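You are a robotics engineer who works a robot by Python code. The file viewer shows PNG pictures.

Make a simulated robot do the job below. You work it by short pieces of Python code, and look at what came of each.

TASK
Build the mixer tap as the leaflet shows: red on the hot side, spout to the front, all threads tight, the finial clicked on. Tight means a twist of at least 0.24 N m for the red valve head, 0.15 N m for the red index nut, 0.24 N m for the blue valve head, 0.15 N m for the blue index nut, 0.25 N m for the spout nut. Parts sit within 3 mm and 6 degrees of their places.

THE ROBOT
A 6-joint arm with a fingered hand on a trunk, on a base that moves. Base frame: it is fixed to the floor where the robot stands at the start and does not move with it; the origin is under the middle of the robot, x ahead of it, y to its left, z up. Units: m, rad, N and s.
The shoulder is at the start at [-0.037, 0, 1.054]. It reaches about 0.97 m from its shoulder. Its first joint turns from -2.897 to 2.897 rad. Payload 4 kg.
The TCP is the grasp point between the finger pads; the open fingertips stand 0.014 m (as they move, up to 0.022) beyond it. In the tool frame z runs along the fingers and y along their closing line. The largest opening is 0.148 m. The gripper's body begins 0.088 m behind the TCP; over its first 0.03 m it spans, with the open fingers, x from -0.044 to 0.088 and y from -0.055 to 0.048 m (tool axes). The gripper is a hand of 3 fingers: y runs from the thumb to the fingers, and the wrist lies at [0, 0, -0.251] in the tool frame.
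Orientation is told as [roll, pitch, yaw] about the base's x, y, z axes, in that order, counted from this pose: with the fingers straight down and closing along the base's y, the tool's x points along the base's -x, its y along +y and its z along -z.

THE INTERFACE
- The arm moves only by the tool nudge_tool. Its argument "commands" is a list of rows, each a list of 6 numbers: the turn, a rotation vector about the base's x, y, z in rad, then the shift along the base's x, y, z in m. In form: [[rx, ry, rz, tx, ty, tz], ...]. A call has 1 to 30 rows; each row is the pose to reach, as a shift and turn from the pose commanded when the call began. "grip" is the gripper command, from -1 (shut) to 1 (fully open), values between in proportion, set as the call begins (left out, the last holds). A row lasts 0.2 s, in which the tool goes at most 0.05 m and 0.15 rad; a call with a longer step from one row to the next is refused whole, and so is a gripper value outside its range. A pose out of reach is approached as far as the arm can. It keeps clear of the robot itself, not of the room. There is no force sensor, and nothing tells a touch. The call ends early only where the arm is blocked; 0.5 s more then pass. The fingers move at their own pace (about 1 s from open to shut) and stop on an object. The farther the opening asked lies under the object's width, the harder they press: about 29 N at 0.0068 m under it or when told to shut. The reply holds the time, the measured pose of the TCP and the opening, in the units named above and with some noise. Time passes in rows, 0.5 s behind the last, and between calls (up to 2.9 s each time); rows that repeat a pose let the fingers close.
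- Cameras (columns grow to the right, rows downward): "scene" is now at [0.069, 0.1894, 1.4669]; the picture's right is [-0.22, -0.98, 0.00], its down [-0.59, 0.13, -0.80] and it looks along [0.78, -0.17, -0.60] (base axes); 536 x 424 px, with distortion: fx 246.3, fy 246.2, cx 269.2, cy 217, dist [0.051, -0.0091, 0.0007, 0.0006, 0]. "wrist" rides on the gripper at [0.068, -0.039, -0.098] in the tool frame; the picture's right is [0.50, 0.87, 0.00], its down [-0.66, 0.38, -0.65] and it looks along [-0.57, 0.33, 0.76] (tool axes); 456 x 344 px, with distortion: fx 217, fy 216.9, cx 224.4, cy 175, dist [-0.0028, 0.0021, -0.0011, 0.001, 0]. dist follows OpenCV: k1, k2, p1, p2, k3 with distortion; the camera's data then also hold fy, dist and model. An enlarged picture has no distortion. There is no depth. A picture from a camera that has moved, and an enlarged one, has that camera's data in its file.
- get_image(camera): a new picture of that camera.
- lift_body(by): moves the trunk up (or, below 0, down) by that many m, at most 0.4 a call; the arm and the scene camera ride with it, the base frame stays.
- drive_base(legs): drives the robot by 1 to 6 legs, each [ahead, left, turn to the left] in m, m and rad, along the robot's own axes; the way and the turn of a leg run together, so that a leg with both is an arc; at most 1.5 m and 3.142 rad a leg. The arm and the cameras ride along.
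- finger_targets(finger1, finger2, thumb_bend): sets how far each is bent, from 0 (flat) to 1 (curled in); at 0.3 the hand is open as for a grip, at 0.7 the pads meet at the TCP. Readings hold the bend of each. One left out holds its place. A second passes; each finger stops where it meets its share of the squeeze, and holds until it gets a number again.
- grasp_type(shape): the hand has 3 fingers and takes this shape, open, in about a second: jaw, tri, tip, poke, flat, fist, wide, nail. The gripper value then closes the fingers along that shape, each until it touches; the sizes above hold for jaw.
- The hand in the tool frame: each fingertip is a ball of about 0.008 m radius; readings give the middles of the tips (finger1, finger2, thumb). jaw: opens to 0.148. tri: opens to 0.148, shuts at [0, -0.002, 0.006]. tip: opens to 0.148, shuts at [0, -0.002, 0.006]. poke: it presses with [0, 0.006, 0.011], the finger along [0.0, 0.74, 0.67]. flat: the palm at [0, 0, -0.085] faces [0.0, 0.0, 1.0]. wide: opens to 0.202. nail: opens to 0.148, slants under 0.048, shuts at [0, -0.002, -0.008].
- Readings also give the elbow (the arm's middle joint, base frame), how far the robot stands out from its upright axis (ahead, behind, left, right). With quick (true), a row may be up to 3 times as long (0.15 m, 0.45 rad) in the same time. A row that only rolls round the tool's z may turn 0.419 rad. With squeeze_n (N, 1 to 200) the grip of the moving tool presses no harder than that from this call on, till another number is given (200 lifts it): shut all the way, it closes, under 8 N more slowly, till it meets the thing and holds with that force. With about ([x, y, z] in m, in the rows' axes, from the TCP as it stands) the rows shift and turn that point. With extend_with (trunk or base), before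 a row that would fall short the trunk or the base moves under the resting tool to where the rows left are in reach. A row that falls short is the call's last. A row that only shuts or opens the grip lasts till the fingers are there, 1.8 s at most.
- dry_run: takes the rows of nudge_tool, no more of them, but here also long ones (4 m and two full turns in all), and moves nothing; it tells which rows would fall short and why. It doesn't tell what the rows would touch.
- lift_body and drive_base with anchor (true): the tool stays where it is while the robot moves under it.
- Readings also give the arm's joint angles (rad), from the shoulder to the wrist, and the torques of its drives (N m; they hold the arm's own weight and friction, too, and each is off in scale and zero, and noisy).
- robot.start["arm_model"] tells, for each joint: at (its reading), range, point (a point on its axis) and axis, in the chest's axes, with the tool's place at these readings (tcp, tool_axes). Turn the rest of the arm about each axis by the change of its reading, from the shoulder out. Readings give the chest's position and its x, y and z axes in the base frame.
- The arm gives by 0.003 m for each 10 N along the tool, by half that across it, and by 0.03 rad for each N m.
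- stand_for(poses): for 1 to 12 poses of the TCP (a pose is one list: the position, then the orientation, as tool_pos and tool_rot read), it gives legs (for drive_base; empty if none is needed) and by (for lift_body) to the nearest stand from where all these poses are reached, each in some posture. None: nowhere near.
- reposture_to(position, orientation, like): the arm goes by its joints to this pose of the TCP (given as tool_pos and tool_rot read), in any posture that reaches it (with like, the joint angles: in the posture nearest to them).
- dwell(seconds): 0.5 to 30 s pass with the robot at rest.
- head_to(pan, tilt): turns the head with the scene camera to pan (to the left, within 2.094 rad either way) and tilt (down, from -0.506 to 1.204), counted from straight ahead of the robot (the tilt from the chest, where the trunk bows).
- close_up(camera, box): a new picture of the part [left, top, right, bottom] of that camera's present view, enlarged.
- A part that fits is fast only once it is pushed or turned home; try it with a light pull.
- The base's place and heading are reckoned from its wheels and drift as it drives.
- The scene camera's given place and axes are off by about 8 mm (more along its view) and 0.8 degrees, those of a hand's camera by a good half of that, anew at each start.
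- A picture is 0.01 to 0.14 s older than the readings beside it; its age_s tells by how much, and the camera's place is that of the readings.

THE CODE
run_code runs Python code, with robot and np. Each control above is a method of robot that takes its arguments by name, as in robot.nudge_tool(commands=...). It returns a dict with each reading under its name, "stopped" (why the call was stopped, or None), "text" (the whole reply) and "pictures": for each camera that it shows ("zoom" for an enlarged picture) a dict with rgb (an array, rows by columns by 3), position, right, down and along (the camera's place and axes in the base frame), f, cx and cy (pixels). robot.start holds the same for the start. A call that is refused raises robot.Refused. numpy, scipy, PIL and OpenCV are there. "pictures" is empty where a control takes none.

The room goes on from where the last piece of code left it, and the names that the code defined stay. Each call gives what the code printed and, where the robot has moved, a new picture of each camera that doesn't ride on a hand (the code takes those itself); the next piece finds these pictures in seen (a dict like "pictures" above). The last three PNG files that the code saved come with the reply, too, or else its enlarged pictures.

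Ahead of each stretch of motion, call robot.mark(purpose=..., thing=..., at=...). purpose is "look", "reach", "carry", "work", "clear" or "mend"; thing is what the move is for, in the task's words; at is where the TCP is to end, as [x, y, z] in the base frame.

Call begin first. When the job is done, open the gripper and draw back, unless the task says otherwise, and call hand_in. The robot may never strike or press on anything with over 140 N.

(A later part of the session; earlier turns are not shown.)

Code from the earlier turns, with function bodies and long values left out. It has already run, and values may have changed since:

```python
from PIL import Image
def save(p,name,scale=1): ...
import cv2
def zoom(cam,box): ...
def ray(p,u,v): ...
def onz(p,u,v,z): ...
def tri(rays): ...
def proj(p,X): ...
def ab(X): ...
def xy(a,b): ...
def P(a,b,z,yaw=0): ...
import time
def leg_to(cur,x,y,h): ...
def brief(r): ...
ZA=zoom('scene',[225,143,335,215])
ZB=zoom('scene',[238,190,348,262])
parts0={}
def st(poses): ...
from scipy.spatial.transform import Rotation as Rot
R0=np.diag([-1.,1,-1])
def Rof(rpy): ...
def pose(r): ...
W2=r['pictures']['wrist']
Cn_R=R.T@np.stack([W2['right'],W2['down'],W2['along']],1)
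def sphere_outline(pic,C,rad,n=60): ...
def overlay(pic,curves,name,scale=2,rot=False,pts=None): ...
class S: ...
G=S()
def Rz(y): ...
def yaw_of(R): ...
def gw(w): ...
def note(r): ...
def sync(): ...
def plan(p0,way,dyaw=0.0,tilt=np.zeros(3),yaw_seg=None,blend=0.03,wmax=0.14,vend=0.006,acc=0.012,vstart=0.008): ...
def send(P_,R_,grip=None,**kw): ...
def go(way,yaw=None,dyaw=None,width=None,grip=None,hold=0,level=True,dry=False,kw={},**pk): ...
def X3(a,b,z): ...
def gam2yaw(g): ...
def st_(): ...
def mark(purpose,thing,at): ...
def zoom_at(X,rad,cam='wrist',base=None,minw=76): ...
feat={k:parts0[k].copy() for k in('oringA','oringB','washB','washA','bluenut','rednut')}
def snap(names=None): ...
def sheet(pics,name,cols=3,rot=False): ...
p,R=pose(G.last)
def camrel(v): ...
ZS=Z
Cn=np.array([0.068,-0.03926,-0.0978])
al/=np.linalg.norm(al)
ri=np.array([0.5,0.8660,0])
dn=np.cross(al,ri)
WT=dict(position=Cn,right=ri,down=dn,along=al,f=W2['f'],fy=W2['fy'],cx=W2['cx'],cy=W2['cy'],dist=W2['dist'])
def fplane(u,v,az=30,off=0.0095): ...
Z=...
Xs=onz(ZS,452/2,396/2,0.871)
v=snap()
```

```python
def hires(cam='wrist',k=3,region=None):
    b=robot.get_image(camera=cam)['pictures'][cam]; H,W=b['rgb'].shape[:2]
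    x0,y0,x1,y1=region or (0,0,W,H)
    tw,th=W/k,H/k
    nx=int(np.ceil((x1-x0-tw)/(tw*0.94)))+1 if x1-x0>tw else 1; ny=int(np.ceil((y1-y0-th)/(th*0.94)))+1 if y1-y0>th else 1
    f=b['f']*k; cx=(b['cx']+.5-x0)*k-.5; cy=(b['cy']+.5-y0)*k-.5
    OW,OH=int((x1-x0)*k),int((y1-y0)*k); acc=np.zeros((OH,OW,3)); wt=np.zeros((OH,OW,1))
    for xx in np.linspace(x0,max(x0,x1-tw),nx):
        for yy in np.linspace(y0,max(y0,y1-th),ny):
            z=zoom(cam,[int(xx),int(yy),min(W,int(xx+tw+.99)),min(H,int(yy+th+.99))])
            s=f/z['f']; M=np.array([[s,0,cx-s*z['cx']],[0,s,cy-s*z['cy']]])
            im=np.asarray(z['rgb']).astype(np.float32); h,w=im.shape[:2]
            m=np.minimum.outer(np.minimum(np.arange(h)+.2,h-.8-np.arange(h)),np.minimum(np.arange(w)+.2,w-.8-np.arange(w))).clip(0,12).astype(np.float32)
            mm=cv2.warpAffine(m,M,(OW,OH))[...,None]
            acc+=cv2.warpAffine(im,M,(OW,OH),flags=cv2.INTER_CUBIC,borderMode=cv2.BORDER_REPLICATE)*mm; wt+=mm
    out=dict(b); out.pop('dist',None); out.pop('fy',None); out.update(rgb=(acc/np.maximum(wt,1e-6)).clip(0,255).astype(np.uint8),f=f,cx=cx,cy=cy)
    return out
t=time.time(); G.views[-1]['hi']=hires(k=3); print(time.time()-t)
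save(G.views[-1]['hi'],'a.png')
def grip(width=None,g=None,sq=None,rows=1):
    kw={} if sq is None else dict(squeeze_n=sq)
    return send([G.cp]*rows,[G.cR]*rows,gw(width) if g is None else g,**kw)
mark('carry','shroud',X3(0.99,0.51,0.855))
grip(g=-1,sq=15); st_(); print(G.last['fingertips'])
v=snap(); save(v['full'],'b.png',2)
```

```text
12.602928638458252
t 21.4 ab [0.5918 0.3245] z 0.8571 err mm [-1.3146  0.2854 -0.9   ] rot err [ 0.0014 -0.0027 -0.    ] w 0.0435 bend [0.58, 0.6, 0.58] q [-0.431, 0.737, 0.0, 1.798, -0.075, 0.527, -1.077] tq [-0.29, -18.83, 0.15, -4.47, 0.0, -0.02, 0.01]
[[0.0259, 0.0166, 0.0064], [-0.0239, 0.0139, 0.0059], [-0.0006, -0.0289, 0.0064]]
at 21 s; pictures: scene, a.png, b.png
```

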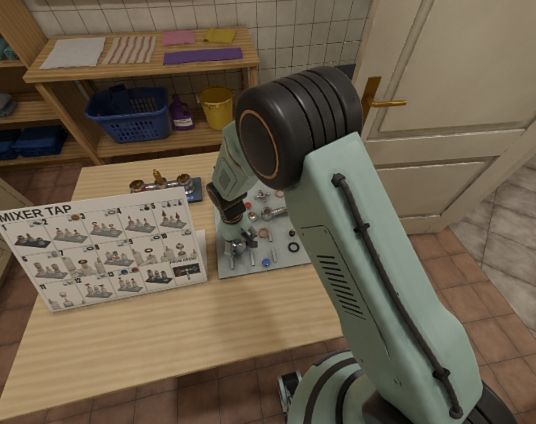

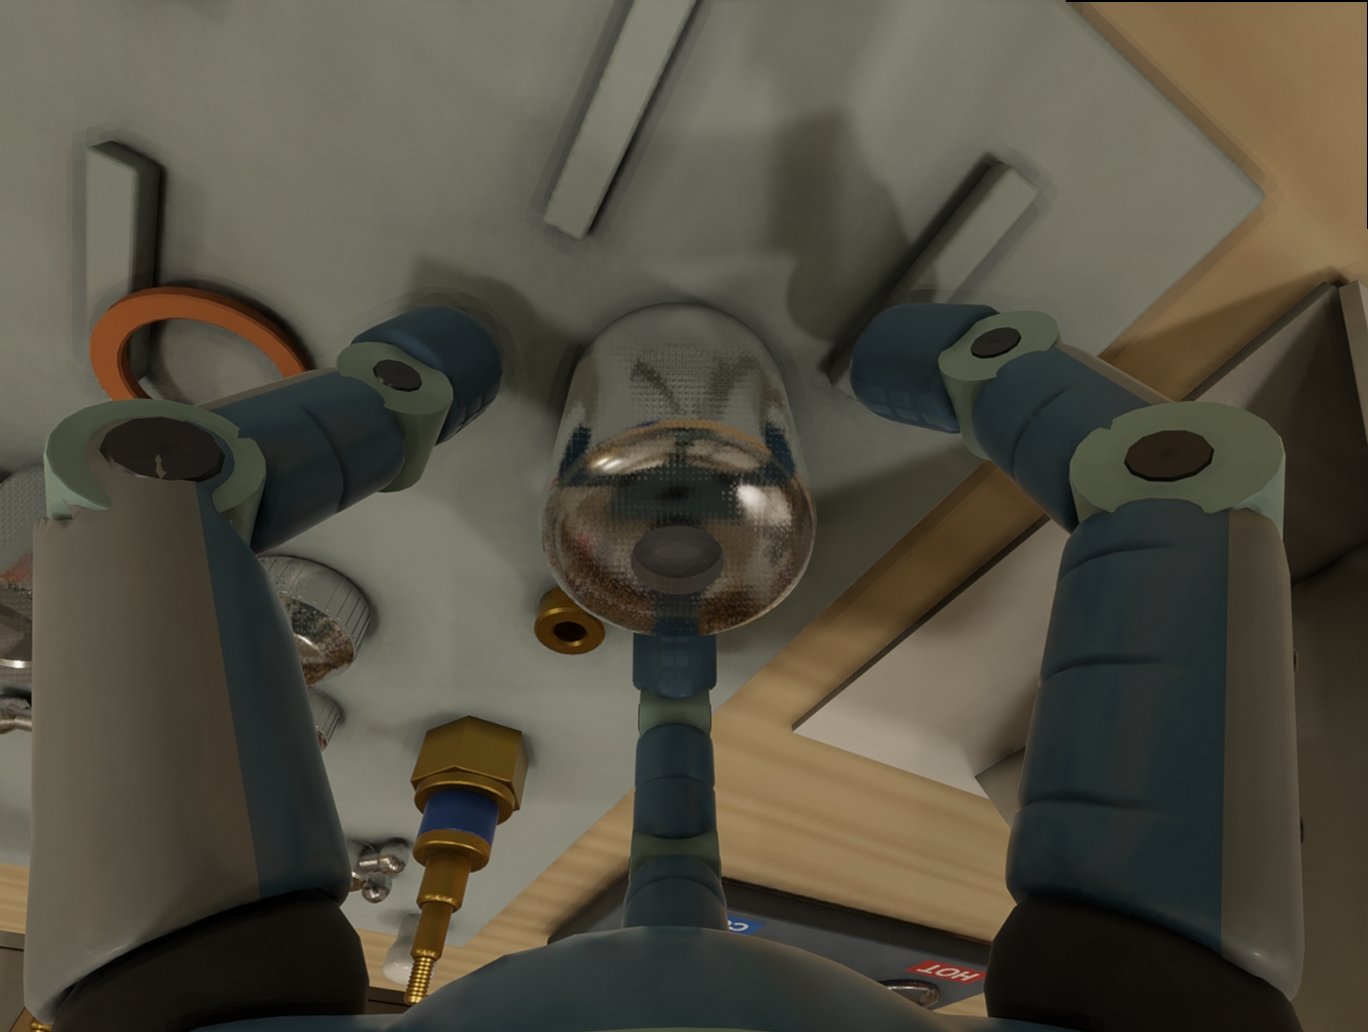

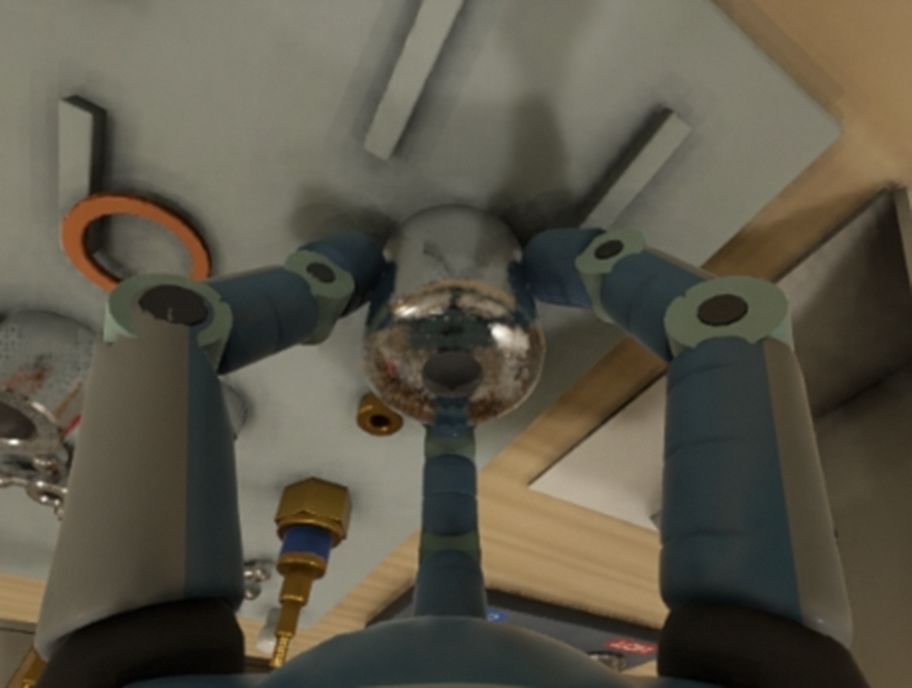

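```python
for n,(u,v,az) in dict(mid=(722,310,30),dist=(608,248,30),midt=(172,305,-90),distt=(320,272,-90)).items():
    print(n,fplane((u+.5)/2-.5,(v+.5)/2-.5,az))
p=G.cp.copy(); dest=X3(0.98,0.515,0.875)
go([(np.r_[p[:2],0.955],0.03),(np.r_[dest[:2],0.955],0.045),(dest,0.025)],blend=0.05); st_(); print(G.last['fingertips'])
v=snap(); v['hi']=hires(k=3); save(v['hi'],'a.png')
```

```text
mid [ 57.2462 -39.4   ]
dist [47.0134 -8.0824]
midt [ 58.396  -38.7649]
distt [ 39.2489 -11.9861]
t 25.3 ab [0.9793 0.5163] z 0.8755 err mm [0.4 1.5 0.5] rot err [ 0.0005 -0.0009 -0.    ] w 0.0426 bend [0.58, 0.61, 0.58] q [0.264, 1.075, 0.0, 0.962, 0.026, 1.019, -1.848] tq [0.71, -24.13, 0.26, -6.84, 0.0, 0.0, 0.04]
[[0.0275, 0.0145, 0.0052], [-0.0217, 0.0135, 0.0042], [-0.0006, -0.0289, 0.0064]]
at 25 s; pictures: scene, a.png
```

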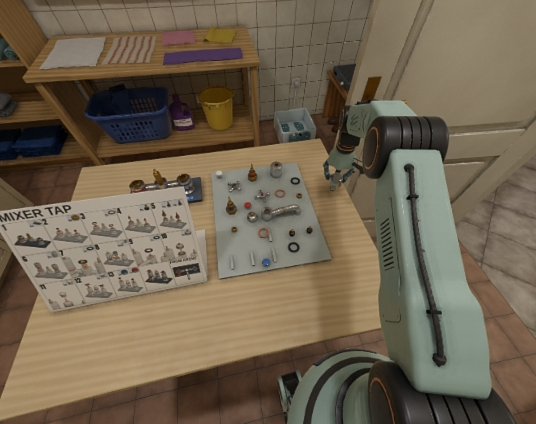

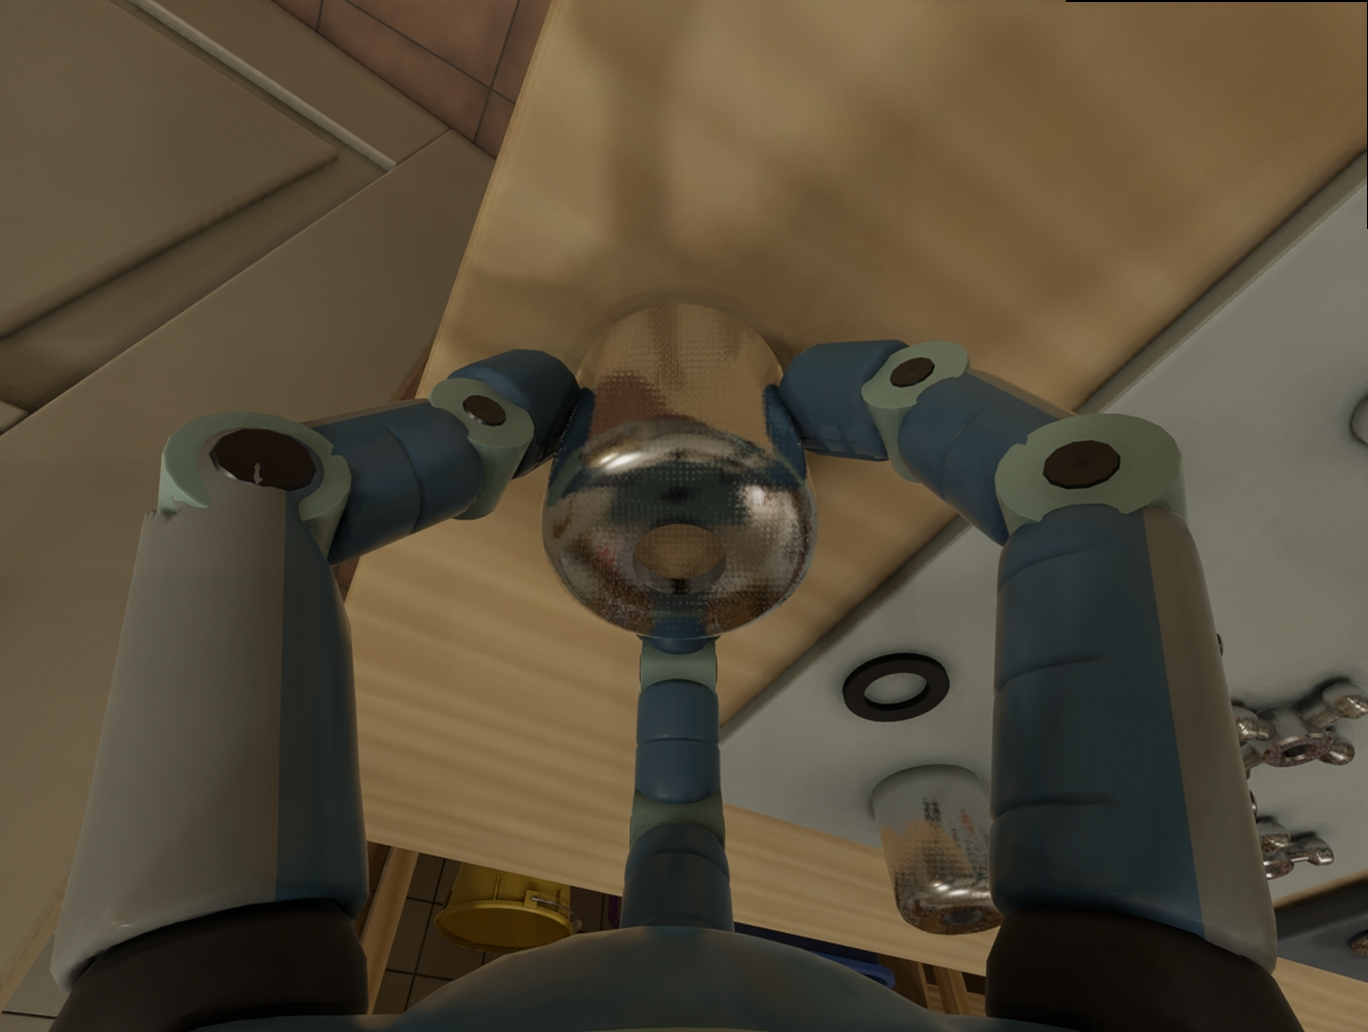

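```python
h=v['hi']
Z=zoom('wrist',[370,60,446,117]); save(Z,'a.png',2)
print('edge',ab(onz(h,495,160,0.811)),ab(onz(h,440,335,0.811)))
h2=G.views[2]['hi']; f1=G.views[1]['full']
def P2(u,v): return (u+.5)/2-.5,(v+.5)/2-.5
print('mat corner',tri([ray(h2,1264,195),ray(f1,*P2(681,88))]))
print('ridge corner',tri([ray(h2,1040,188),ray(f1,*P2(594,83))]))
print('ridge corner',tri([ray(h2,545,222),ray(f1,*P2(413,96))]))
print('ridge corner',tri([ray(h2,89,148),ray(f1,*P2(247,69))]))
print('seat',tri([ray(h2,570.5,630),ray(ZS,*P2(279.5,646))]))
```

```text
edge [1.0384 0.4942] [1.0369 0.5398]
mat corner (array([ 0.7117, -0.3335,  0.8315]), [np.float64(0.000241269668964043), np.float64(0.00024126966896389923)])
ridge corner (array([ 0.7468, -0.3592,  0.839 ]), [np.float64(0.0001074428366528222), np.float64(0.00010744283665290663)])
ridge corner (array([ 0.8195, -0.3979,  0.8356]), [np.float64(9.872825525391205e-05), np.float64(9.872825525393766e-05)])
ridge corner (array([ 0.8787, -0.4471,  0.8308]), [np.float64(0.00018009739801317187), np.float64(0.0001800973980132819)])
seat (array([ 0.8827, -0.3105,  0.8365]), [np.float64(0.00030184623009486795), np.float64(0.00030184623009470694)])
at 25 s; pictures: a.png
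```

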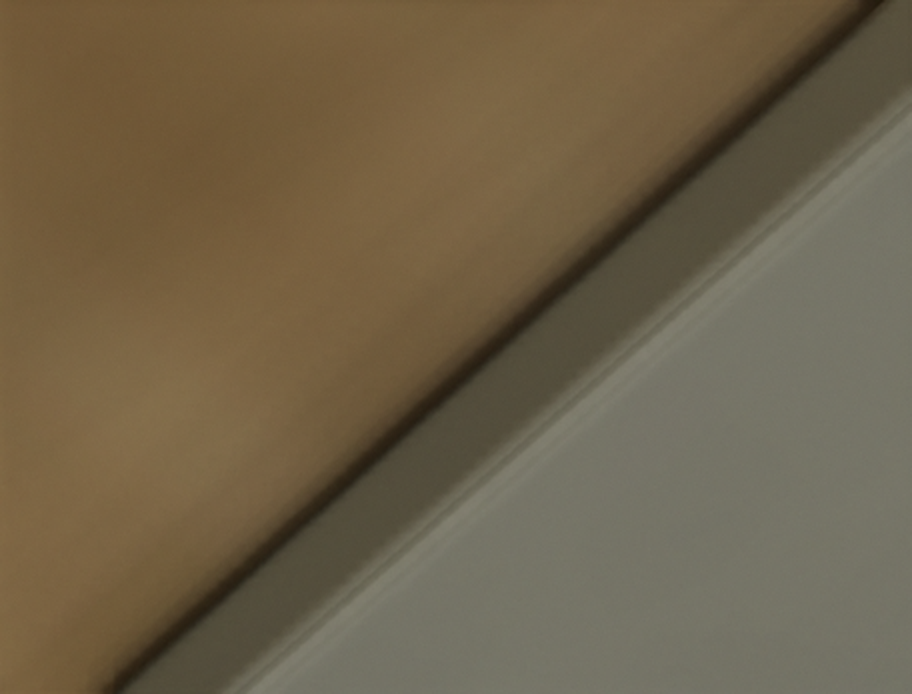

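```python
A=onz(Z,*P2(868,8),0.822);B=onz(Z,*P2(125,685),0.822); print(ab(A),ab(B))
for z in (0.825,0.826,0.827,0.828,0.829): print(z,ab(onz(Z,*P2(545,412),z)),ab(onz(Z,*P2(552,422),z)))
```

```text
[0.8869 0.4093] [0.8861 0.452 ]
0.825 [0.8834 0.43  ] [0.8825 0.4301]
0.826 [0.8843 0.4301] [0.8834 0.4302]
0.827 [0.8852 0.4302] [0.8844 0.4303]
0.828 [0.8862 0.4303] [0.8853 0.4305]
0.829 [0.8871 0.4304] [0.8863 0.4306]
at 25 s; pictures: none, as the robot has not moved
```

```python
go([(np.r_[G.cp[:2],0.851],0.01)],vend=0.003); st_()
v=snap(['oringB']); 
ZM=0.828; ZT=0.822
pix=dict(finial=(ZA,129,272,.018),redhead=(ZA,444,175,.085),bluehead=(ZA,256,475,.085),shroudB=(ZA,671,183,.055),oringB=(ZA,846,333,.003),crossB=(ZA,278,377,.012),crossA=(ZA,545,461,.012),washB=(ZA,712,448,.002),seatB=(ZA,895,461,.009),rednut=(ZA,417,549,.014),spoutnut=(ZA,469,628,.035),spouthub=(ZA,609,603,.035),spouttip=(ZA,888,625,.002),seatA=(ZB,178,313,.009),washA=(ZB,457,345,.005),jumpA=(ZB,726,345,.014),jumpB=(ZB,885,320,.014),oringA=(ZB,746,475,.003),bluenut=(ZB,500,604,.014),
  redbase=(ZA,443,312,0),bluebase=(ZA,266,611,0),m1=(ZB,68,762,0),r1a=(ZB,166,550,.005),r1b=(ZB,189,672,.005),r2a=(ZB,353,520,.005),r2b=(ZB,380,640,.005),r3a=(ZB,550,487,.005),r3b=(ZB,583,605,.005),r4a=(ZB,500,315,.005),r4b=(ZB,529,422,.005))
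hm={k:onz(p,*P2(u,v),ZM+z) for k,(p,u,v,z) in pix.items()}
ref={'seatA':onz(h2,570.5,630,ZM+.009),'m1':onz(h2,1264,195,ZM),'oringB':onz(h,896,688,ZM+.002),'r2a':onz(h2,565,229,ZM+.005),'r4b':onz(h2,112,158,ZM+.005)}
for k in ref: print(k,ab(ref[k]),ab(hm[k]),ab(ref[k])-ab(hm[k]))
save(v['full'],'a.png',2)
```

```text
t 26.3 ab [0.9794 0.5166] z 0.8519 err mm [0.7 1.6 0.9] rot err [ 0.0014 -0.0027 -0.    ] w 0.0427 bend [0.58, 0.61, 0.58] q [0.262, 1.117, 0.0, 0.948, 0.028, 0.991, -1.847] tq [1.26, -24.5, 0.03, -6.53, 0.02, -0.06, -0.07]
seatA [0.5866 0.3947] [0.5827 0.3952] [ 0.0038 -0.0005]
m1 [0.5242 0.2324] [0.5165 0.2318] [0.0077 0.0006]
oringB [0.8516 0.5791] [0.8474 0.5769] [0.0042 0.0022]
r2a [0.6308 0.2987] [0.6263 0.2988] [ 0.0045 -0.0001]
r4b [0.7011 0.3262] [0.696  0.3253] [0.005  0.0009]
at 26 s; pictures: scene, a.png
```

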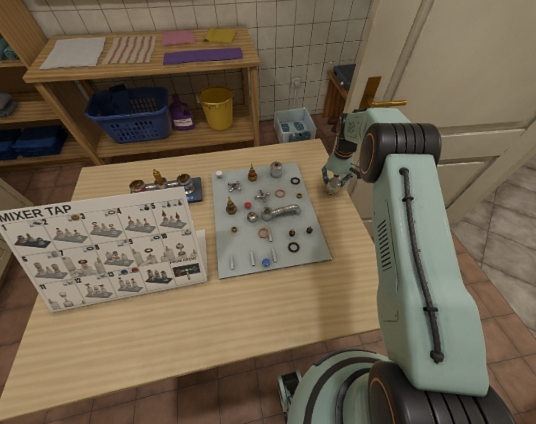

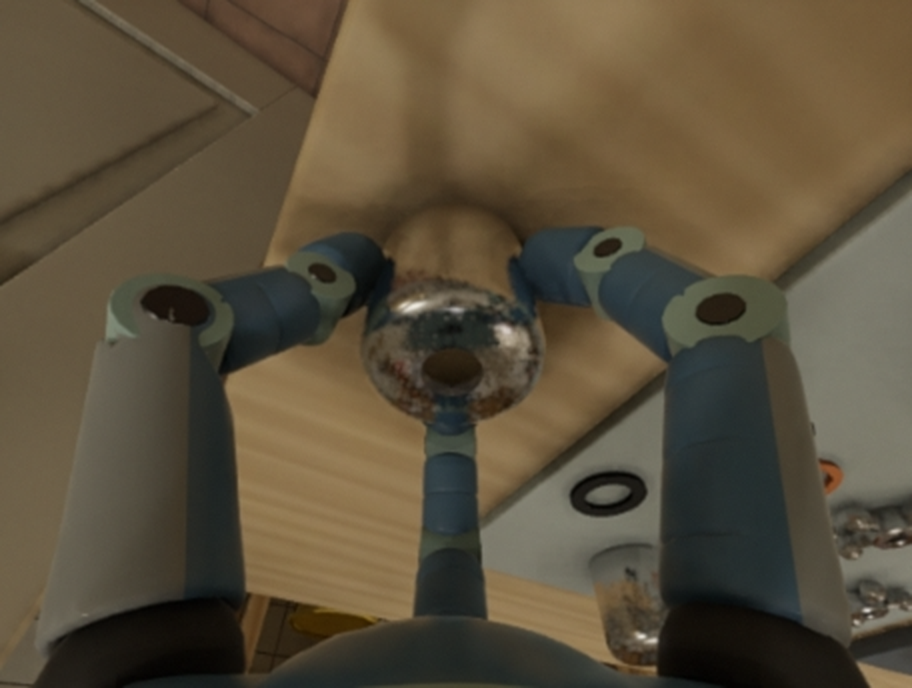

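```python
M={k:ab(v)+[0.0045,0.0005] for k,v in hm.items()}
M['redhead']=M['redbase']; M['bluehead']=M['bluebase']; M['shroudA']=np.array([0.98,0.515])
def obst(M,skip=()):
    O=[]
    def c(k,r,h,z0=None,at=None):
        if k in skip or k not in M: return
        q=M[k] if at is None else at
        O.append((k,q[0],q[1],r,(ZM if M[k][0]<0.886 else ZT)+h))
    for k in('redhead','bluehead'): c(k,.019,.022);c(k,.013,.045);c(k,.006,.095)
    for k in('shroudA','shroudB'): c(k,.0235,.056)
    for k in('oringA','oringB','washB'): c(k,.02,.0035)
    c('washA',.02,.008)
    for k in('crossA','crossB'): c(k,.032,.013)
    for k in('seatA','seatB'): c(k,.01,.01)
    for k in('rednut','bluenut'): c(k,.013,.016)
    for k in('jumpA','jumpB'): c(k,.01,.016);c(k,.004,.032)
    c('finial',.014,.028); c('spoutnut',.0195,.022);c('spoutnut',.012,.03);c('spoutnut',.004,.04)
    if 'spouthub' in M and 'spouthub' not in skip:
        c('spouthub',.02,.036)
        for t in np.linspace(0.2,1,12): c('spouthub',.0105,.03+.028*min(1,t*1.2),at=M['spouthub']+(M['spouttip']-M['spouthub'])*t)
    for i in '1234':
        for t in np.linspace(0,1,10): c('r'+i+'a',.004,.005,at=M['r'+i+'a']+(M['r'+i+'b']-M['r'+i+'a'])*t)
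    return O
RT=np.array([8,18,29.5,45.5,82]); MID=np.array([[47,-35],[52,-37],[57.8,-39],[65,-42.3],[67.6,-44]]); DIS=np.array([[28,-6],[37,-7],[47,-8],[58.7,-9.3],[78.3,-13.3]])
def fing(w,tipz=6):
    rt=w*500+8; m=[np.interp(rt,RT,MID[:,i]) for i in(0,1)]; d=[np.interp(rt,RT,DIS[:,i]) for i in(0,1)]
    pts=[(rt,tipz,9.0),(*d,10.),(*m,11.5),(42,-92,13.)]; out=[]
    for A,B in zip(pts[:-1],pts[1:]):
        for t in np.linspace(0,1,7): out.append(np.array(A)*(1-t)+np.array(B)*t)
    return np.array(out)/1000
def spheres(a,b,z,gam,w,tipz=6):
    F=fing(w,tipz); out=[]
    for az in (gam+60,gam+180,gam-60):
        c,s=np.cos(np.radians(az)),np.sin(np.radians(az))
        out.append(np.stack([a+F[:,0]*c,b+F[:,0]*s,z-F[:,1],F[:,2]],1))
    c,s=np.cos(np.radians(gam)),np.sin(np.radians(gam))
    out.append([[a+.083*c,b+.083*s,z+.104,.02]])
    return np.concatenate(out)
def clear(Sp,O):
    A=np.array([o[1:] for o in O])
    dr=np.hypot(Sp[:,None,0]-A[None,:,0],Sp[:,None,1]-A[None,:,1])-A[None,:,2]; dz=Sp[:,None,2]-A[None,:,3]
    D=np.where((dr<0)&(dz<0),np.maximum(dr,dz),np.hypot(np.maximum(dr,0),np.maximum(dz,0)))-Sp[:,None,3]
    i=np.unravel_index(D.argmin(),D.shape); return D.min(),O[i[1]][0]
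def bestgam(q,z,w,O,tipz=6,show=False):
    res=[(clear(spheres(q[0],q[1],z,g,w,tipz),O),g) for g in range(-120,0,5)]
    if show: print([(g,round(c[0]*1000)) for c,g in res])
    c,g=max(res,key=lambda t:t[0][0]); return round(c[0]*1000,1),c[1],g
for k in M: print(k,M[k],round(np.linalg.norm(M[k]-[0.69,1.111]),3),end=' | ')
print()
O=obst(M,skip=('seatA','jumpA','jumpB','oringA','washA','bluenut'))
A=np.array([o[1:] for o in O])
print('     '+' '.join('%3d'%round(a*100) for a in np.arange(0.54,1.0,0.01)))
for b in np.arange(0.56,0.415,-0.01):
    row=''
    for a in np.arange(0.54,1.0,0.01):
        ok=np.hypot(a-.803,b+.133)<0.695 and np.hypot(a-.69,b-1.111)<0.695
        free=(np.hypot(A[:,0]-a,A[:,1]-b)-A[:,2]).min()
        row+=' %3d'%min(bestgam((a,b),(ZM if a<.886 else ZT)+.016,0.038,O)[0],free*1000-12) if ok and free>0.015 else '   .'
    print('%.2f'%b,row)
```

```text
finial [0.5602 0.6609] 0.468 | redhead [0.6889 0.6284] 0.483 | bluehead [0.5869 0.4806] 0.639 | shroudB [0.7844 0.6261] 0.494 | oringB [0.8519 0.5774] 0.558 | crossB [0.6118 0.5926] 0.524 | crossA [0.708  0.5241] 0.587 | washB [0.7787 0.526 ] 0.592 | seatB [0.846  0.4975] 0.633 | rednut [0.6481 0.4874] 0.625 | spoutnut [0.6552 0.4279] 0.684 | spouthub [0.7083 0.4288] 0.682 | spouttip [0.8192 0.4222] 0.701 | seatA [0.5872 0.3957] 0.723 | washA [0.6838 0.3635] 0.748 | jumpA [0.7758 0.3373] 0.778 | jumpB [0.8352 0.336 ] 0.789 | oringA [0.7694 0.2898] 0.825 | bluenut [0.67   0.2522] 0.859 | redbase [0.6889 0.6284] 0.483 | bluebase [0.5869 0.4806] 0.639 | m1 [0.521  0.2323] 0.895 | r1a [0.5657 0.301 ] 0.819 | r1b [0.565  0.2536] 0.866 | r2a [0.6308 0.2993] 0.814 | r2b [0.6293 0.2521] 0.861 | r3a [0.7006 0.2981] 0.813 | r3b [0.699  0.2508] 0.86 | r4a [0.7024 0.3732] 0.738 | r4b [0.7005 0.3258] 0.785 |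 shroudA [0.98  0.515] 0.663 | 
      54  55  56  57  58  59  60  61  62  63  64  65  66  67  68  69  70  71  72  73  74  75  76  77  78  79  80  81  82  83  84  85  86  87  88  89  90  91  92  93  94  95  96  97  98  99
0.56    .   .   .   .   .   .   .   .   .   .   .   .   .   .   .   .   .   .   .   .   .   .   0   0   .   0   6   4   1   .   .   .   .   .   .   .   .   .   .   .   .   .   .   .   .   .
0.55    .   .   .   .   .   .   .   .   .   .   .   .   .   .   .   .   .   .   .   .   .   1   .   .   .   .   .   0  -1   2   .   .   .   .   6   9   8   7  12  17   .   .   .   .   .   .
0.54    .   .   .   .   .   .   .   .   .  -1   3   2   1   .   .   .   .   .   .   .   .   .   .   .   .   .   .   .   5   6   4  -1   5   8  11  14  14  13  13  14   7   2   .   .   .   .
0.53    .   .   .   .   .   .  -3   3   4   0   2   3   0   .   .   .   .   .   .   .   .   .   .   .   .   .   .   .   8  12   4   0   6  15  16  15  17  19  18  11   4   .   .   .   .   .
0.52    .   .   .   8   7   1   0   4   4   1  -2   2   0   .   .   .   .   .   .   .   .   .   .   .   .   .   .   .   3   5   .   .   4  10  16  16  16  19  19  10   2   .   .   .   .   .
0.51   14  12   6   .   .   .   .   4   4   0   .   .   .   .   .   .   .   .   .   .   .   .   .   .   .   .   .  -1  -1   .   .   .   .   5  13  12  11  11  13  10   2   .   .   .   .   .
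0.50   14   7   .   .   .   .   .   .   4   .   .   .   .   .   .   .   .   .   .   .   .   0   .   .   .   .   .   4   3   .   .   .   .   .  10  10  10  13  15  11   4   .   .   .   .   .
0.49   12   5   .   .   .   .   .   .  -5   .   .   .   .   .   .   .   .   .   .   .   .   1   0  -1  -2   0   5  13   5   .   .   .   .   3  11  17  17  20  21  14   7   2   .   .   .   .
0.48   12   4   .   .   .   .   .   .   .   .   .   .   .   .  -5  -4   .   .   .  -7  -2   0   0  -1  -2   0   5  12   6   .   .   .   .   7  11  15  21  28  27  20  12   7   3   .   .   .
0.47   12   5   .   .   .   .   .   .   2   .   .   .   .   .  -8  -5  -4 -10 -10  -7  -8  -9  -8  -5  -3   0   3   7   2  -4   1   5   8  13  14  15  22  26  30  24  18  13   .   .   .   .
0.46   15   8   .   .   .   .   .   .  -4   1   0   .   .  -4  -7  -6   .   .   . -13 -14 -16 -14 -12 -12  -8  -5   0   0  -1   5  13  16  16  16  18  20  29  34  29   .   .   .   .   .   .
0.45   19  13   7   3   .   .   .  -2  -8   .   .   .   .   .   .   .   .   .   .   .   .   .   .   .   . -15 -13  -8  -2   1   8  16  20  19  19  18  20   .   .   .   .   .   .   .   .   .
0.44   24  18  13   9   8   7   4   0  -2   .   .   .   .   .   .   .   .   .   .   .   .   .   .   .   .   .   .   .   .   .   4  12  18  20   .   .   .   .   .   .   .   .   .   .   .   .
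0.43    .   .  19  13  12  12   9   4   1   .   .   .   .   .   .   .   .   .   .   .   .   .   .   .   .   .   .   .   .   .   .   .   .   .   .   .   .   .   .   .   .   .   .   .   .   .
0.42    .   .   .   .   .   .   .   .   2   .   .   .   .   .   .   .   .   .   .   .   .   .   .   .   .   .   .   .   .   .   .   .   .   .   .   .   .   .   .   .   .   .   .   .   .   .
at 26 s; pictures: none, as the robot has not moved
```

```python
dest=dict(bluenut=(0.56,0.437),jumpA=(0.805,0.484),jumpB=(0.862,0.452),seatA=(0.825,0.537),oringA=(0.925,0.462),washA=(0.92,0.535))
spec=dict(bluenut=(.04,.016),jumpA=(.03,.022),jumpB=(.03,.022),seatA=(.034,.015),seatB=(.034,.015),oringA=(.048,.014),oringB=(.048,.014),washA=(.048,.014),washB=(.048,.014),redhead=(.05,.02),bluehead=(.05,.02),shroudA=(.062,.035),shroudB=(.062,.035),spouthub=(.05,.033),spoutnut=(.052,.02),finial=(.04,.025),crossA=(.07,.015),crossB=(.07,.015),rednut=(.04,.016))
def lanes(M,k,show=False):
    return bestgam(M[k],(ZM if M[k][0]<.886 else ZT)+spec[k][1],spec[k][0],obst(M,skip=(k,)),show=show)
M2=dict(M)
for k in ('bluenut','seatA','jumpA','jumpB','oringA','washA'):
    a=lanes(M2,k); M2[k]=np.array(dest[k]); print(k,'pick',a,'place',lanes(M2,k))
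for k in 'seatA seatB washA washB jumpA jumpB redhead bluehead shroudA shroudB oringA spouthub oringB spoutnut finial crossA crossB rednut bluenut'.split():
    print(k,lanes(M2,k)); M2.pop(k)
lanes(M,'bluenut',True); M2=dict(M); M2['bluenut']=np.array(dest['bluenut']); lanes(M2,'bluenut',True)
```

```text
bluenut pick (np.float64(4.6), 'r2a', -100) place (np.float64(15.6), 'bluehead', -60)
seatA pick (np.float64(18.6), 'bluehead', -115) place (np.float64(9.4), 'shroudB', -55)
jumpA pick (np.float64(12.4), 'spouthub', -90) place (np.float64(10.1), 'seatA', -100)
jumpB pick (np.float64(43.4), 'spouthub', -25) place (np.float64(13.6), 'jumpA', -10)
oringA pick (np.float64(33.8), 'r4a', -60) place (np.float64(23.2), 'shroudA', -65)
washA pick (np.float64(-0.1), 'r4a', -45) place (np.float64(11.8), 'oringA', -5)
seatA (np.float64(3.2), 'jumpA', -70)
seatB (np.float64(6.3), 'jumpA', -65)
washA (np.float64(11.8), 'oringA', -5)
washB (np.float64(18.9), 'crossA', -60)
jumpA (np.float64(11.5), 'jumpB', -105)
jumpB (np.float64(22.2), 'oringA', -20)
redhead (np.float64(19.7), 'shroudB', -30)
bluehead (np.float64(19.2), 'spoutnut', -5)
shroudA (np.float64(43.1), 'oringA', -15)
shroudB (np.float64(48.5), 'oringB', -35)
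oringA (np.float64(66.3), 'spouthub', -30)
spouthub (np.float64(17.9), 'spoutnut', -60)
oringB (np.float64(93.9), 'crossA', -40)
spoutnut (np.float64(29.0), 'rednut', -25)
finial (np.float64(33.4), 'crossB', -55)
crossA (np.float64(27.5), 'crossB', -15)
crossB (np.float64(72.8), 'rednut', -70)
rednut (np.float64(65.3), 'bluenut', -30)
bluenut (np.float64(98.2), 'r4a', -100)
[(-120, 0), (-115, 0), (-110, 1), (-105, 3), (-100, 5), (-95, 4), (-90, 2), (-85, 0), (-80, -2), (-75, -4), (-70, -4), (-65, -4), (-60, -4), (-55, -4), (-50, -4), (-45, -4), (-40, -4), (-35, -4), (-30, -4), (-25, -3), (-20, -2), (-15, -1), (-10, 0), (-5, 0)]
[(-120, -21), (-115, -17), (-110, -13), (-105, -11), (-100, -9), (-95, -6), (-90, -2), (-85, 2), (-80, 5), (-75, 9), (-70, 12), (-65, 15), (-60, 16), (-55, 13), (-50, 10), (-45, 7), (-40, 3), (-35, -1), (-30, -4), (-25, -8), (-20, -10), (-15, -12), (-10, -16), (-5, -20)]
at 26 s; pictures: none, as the robot has not moved
```

```python
def score(dest,verbose=False):
    M2=dict(M); worst=1e9; tot=0
    for k in ('bluenut','seatA','jumpA','jumpB','oringA','washA'):
        M2[k]=np.array(dest[k]); q=M2[k]
        if np.hypot(q[0]-.803,q[1]+.133)>0.69 or np.hypot(q[0]-.69,q[1]-1.10)>0.683 or q[0]<0.553: return -99
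        c=lanes(M2,k); worst=min(worst,c[0]); tot+=min(c[0],15)
        if verbose: print('place',k,c)
    for k in 'seatA seatB washA washB jumpA jumpB redhead bluehead'.split():
        c=lanes(M2,k); M2.pop(k); worst=min(worst,c[0]); tot+=min(c[0],15)
        if verbose: print('pick',k,c)
    return worst+tot/50
rng=np.random.default_rng(0); out=[]
for d0 in (dict(dest),dict(dest,bluenut=(0.555,0.447),seatA=(0.595,0.427)),dict(dest,bluenut=(0.825,0.537),seatA=(0.57,0.435))):
    s0=score(d0)
    for it in range(60):
        d=dict(d0); k=rng.choice(['bluenut','seatA','jumpA','jumpB']); d[k]=tuple(np.round(np.array(d[k])+rng.normal(0,0.004,2),3))
        s=score(d)
        if s>s0: s0,d0=s,d
    out.append((s0,d0)); print(s0,{k:tuple(map(float,v)) for k,v in d0.items()})
dest=max(out,key=lambda t:t[0])[1]; score(dest,True)
```

```text
9.294 {'bluenut': (0.56, 0.437), 'jumpA': (0.806, 0.48), 'jumpB': (0.881, 0.459), 'seatA': (0.829, 0.542), 'oringA': (0.925, 0.462), 'washA': (0.92, 0.535)}
9.842 {'bluenut': (0.556, 0.453), 'jumpA': (0.807, 0.484), 'jumpB': (0.876, 0.457), 'seatA': (0.595, 0.424), 'oringA': (0.925, 0.462), 'washA': (0.92, 0.535)}
9.448 {'bluenut': (0.836, 0.543), 'jumpA': (0.803, 0.486), 'jumpB': (0.877, 0.454), 'seatA': (0.569, 0.429), 'oringA': (0.925, 0.462), 'washA': (0.92, 0.535)}
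place bluenut (np.float64(7.8), 'bluehead', -80)
place seatA (np.float64(6.4), 'bluehead', -120)
place jumpA (np.float64(13.2), 'spouthub', -105)
place jumpB (np.float64(17.7), 'spouthub', -5)
place oringA (np.float64(18.2), 'jumpB', -65)
place washA (np.float64(11.8), 'oringA', -5)
pick seatA (np.float64(6.4), 'bluehead', -120)
pick seatB (np.float64(10.6), 'jumpB', -30)
pick washA (np.float64(11.8), 'oringA', -5)
pick washB (np.float64(18.9), 'crossA', -60)
pick jumpA (np.float64(17.8), 'spouthub', -100)
pick jumpB (np.float64(17.1), 'oringA', -5)
pick redhead (np.float64(19.7), 'shroudB', -30)
pick bluehead (np.float64(14.1), 'bluenut', -15)
at 26 s; pictures: none, as the robot has not moved
```

```python
dest=dict(bluenut=(0.56,0.437),jumpA=(0.806,0.481),jumpB=(0.87,0.453),seatA=(0.829,0.541),oringA=(0.925,0.462),washA=(0.92,0.535))
def go(way,yaw=None,dyaw=None,width=None,grip=None,hold=0,pre=0,level=True,dry=False,kw={},**pk):
    y0=yaw_of(G.cR)
    if dyaw is None: dyaw=0.0 if yaw is None else (yaw-y0+np.pi)%(2*np.pi)-np.pi
    tilt=Rot.from_matrix(Rz(y0)@R0@G.cR.T).as_rotvec() if level else np.zeros(3)
    D=plan(G.cp,way,dyaw,tilt,**pk)
    P_=[G.cp]*pre+[d[:3] for d in D]; R_=[G.cR]*pre+[Rz(dyaw*d[3])@Rot.from_rotvec(tilt*d[3]).as_matrix()@G.cR for d in D]
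    P_+=[P_[-1]]*hold; R_+=[R_[-1]]*hold
    if dry:
        idx=np.unique(np.linspace(0,len(P_)-1,30).astype(int))
        rows=[[*map(float,Rot.from_matrix(R_[i]@G.cR.T).as_rotvec()),*map(float,P_[i]-G.cp)] for i in idx]
        t=robot.dry_run(commands=rows)['text'].split('\n')[0]; print(len(P_),t); return t.startswith('every')
    if width is not None: grip=gw(width)
    return send(P_,R_,grip,**kw)
for k in feat: feat[k]=X3(*M[k],ZM+(.014 if 'nut' in k else .002))
mark('reach','jumper',X3(*M['jumpB'],ZM+.02))
p=G.cp.copy()
go([(np.r_[p[:2],0.935],0.03),(X3(*M['jumpB'],0.935),0.045),(X3(*M['jumpB'],0.895),0.025)],yaw=gam2yaw(-10),width=0.062,pre=2,yaw_seg=[1],blend=0.035); st_()
v=snap(); v['hi']=hires(k=3); save(v['hi'],'a.png')
sheet([zoom_at(X3(*M['jumpB'],ZM+.012),0.02),zoom_at(X3(*M['jumpA'],ZM+.012),0.02)],'b.png')
```

```text
t 30.1 ab [0.8342 0.3345] z 0.895 err mm [-2.0463  0.448   0.    ] rot err [ 0.0012  0.0008 -0.0036] w 0.0621 bend [0.53, 0.53, 0.53] q [0.066, 0.592, 0.0, 1.939, 0.014, 0.522, -2.524] tq [0.3, -17.38, 0.34, -4.38, -0.01, -0.04, 0.02]
at 30 s; pictures: scene, a.png, b.png
```

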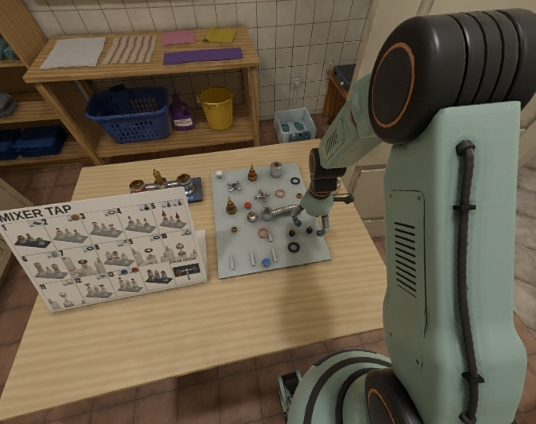

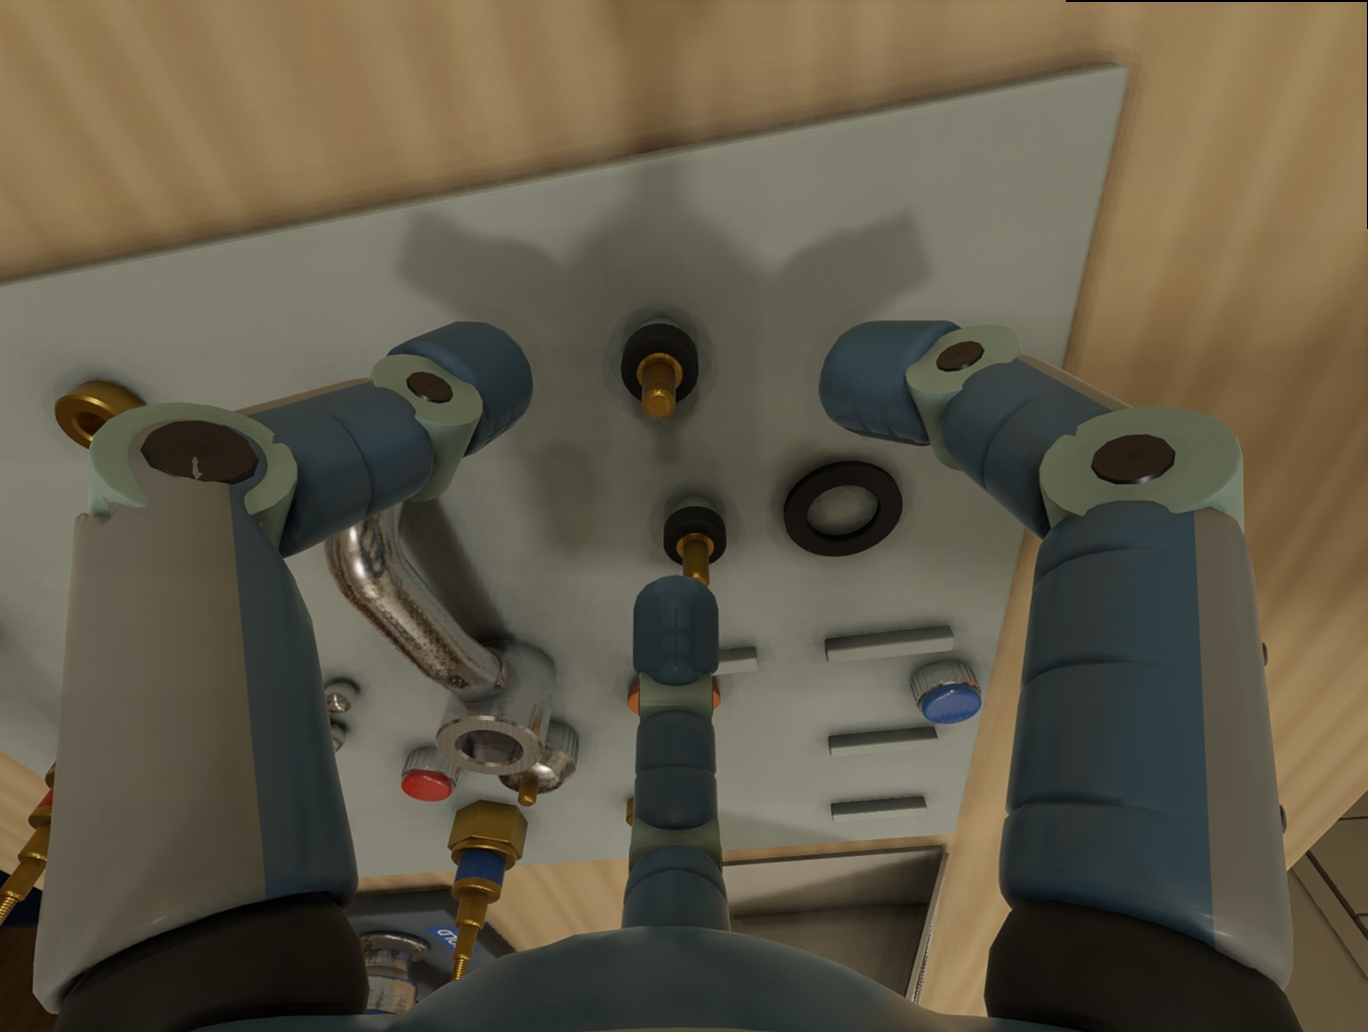

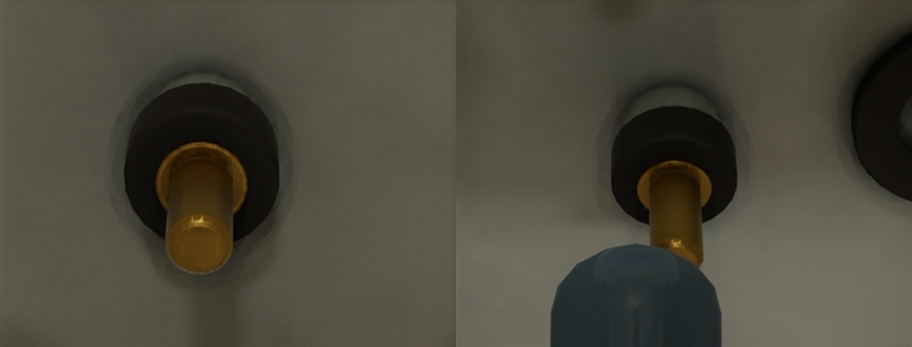

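```python
Z=zoom('scene',[100,190,190,235]); save(Z,'a.png',2)
a=Image.open('a.png'); 
Z=zoom('scene',[122,196,162,226]); print(Z['rgb'].shape,Z['f']); save(Z,'b.png',2)
```

```text
(421, 536, 3) 3414.0
at 30 s; pictures: a.png, b.png
```

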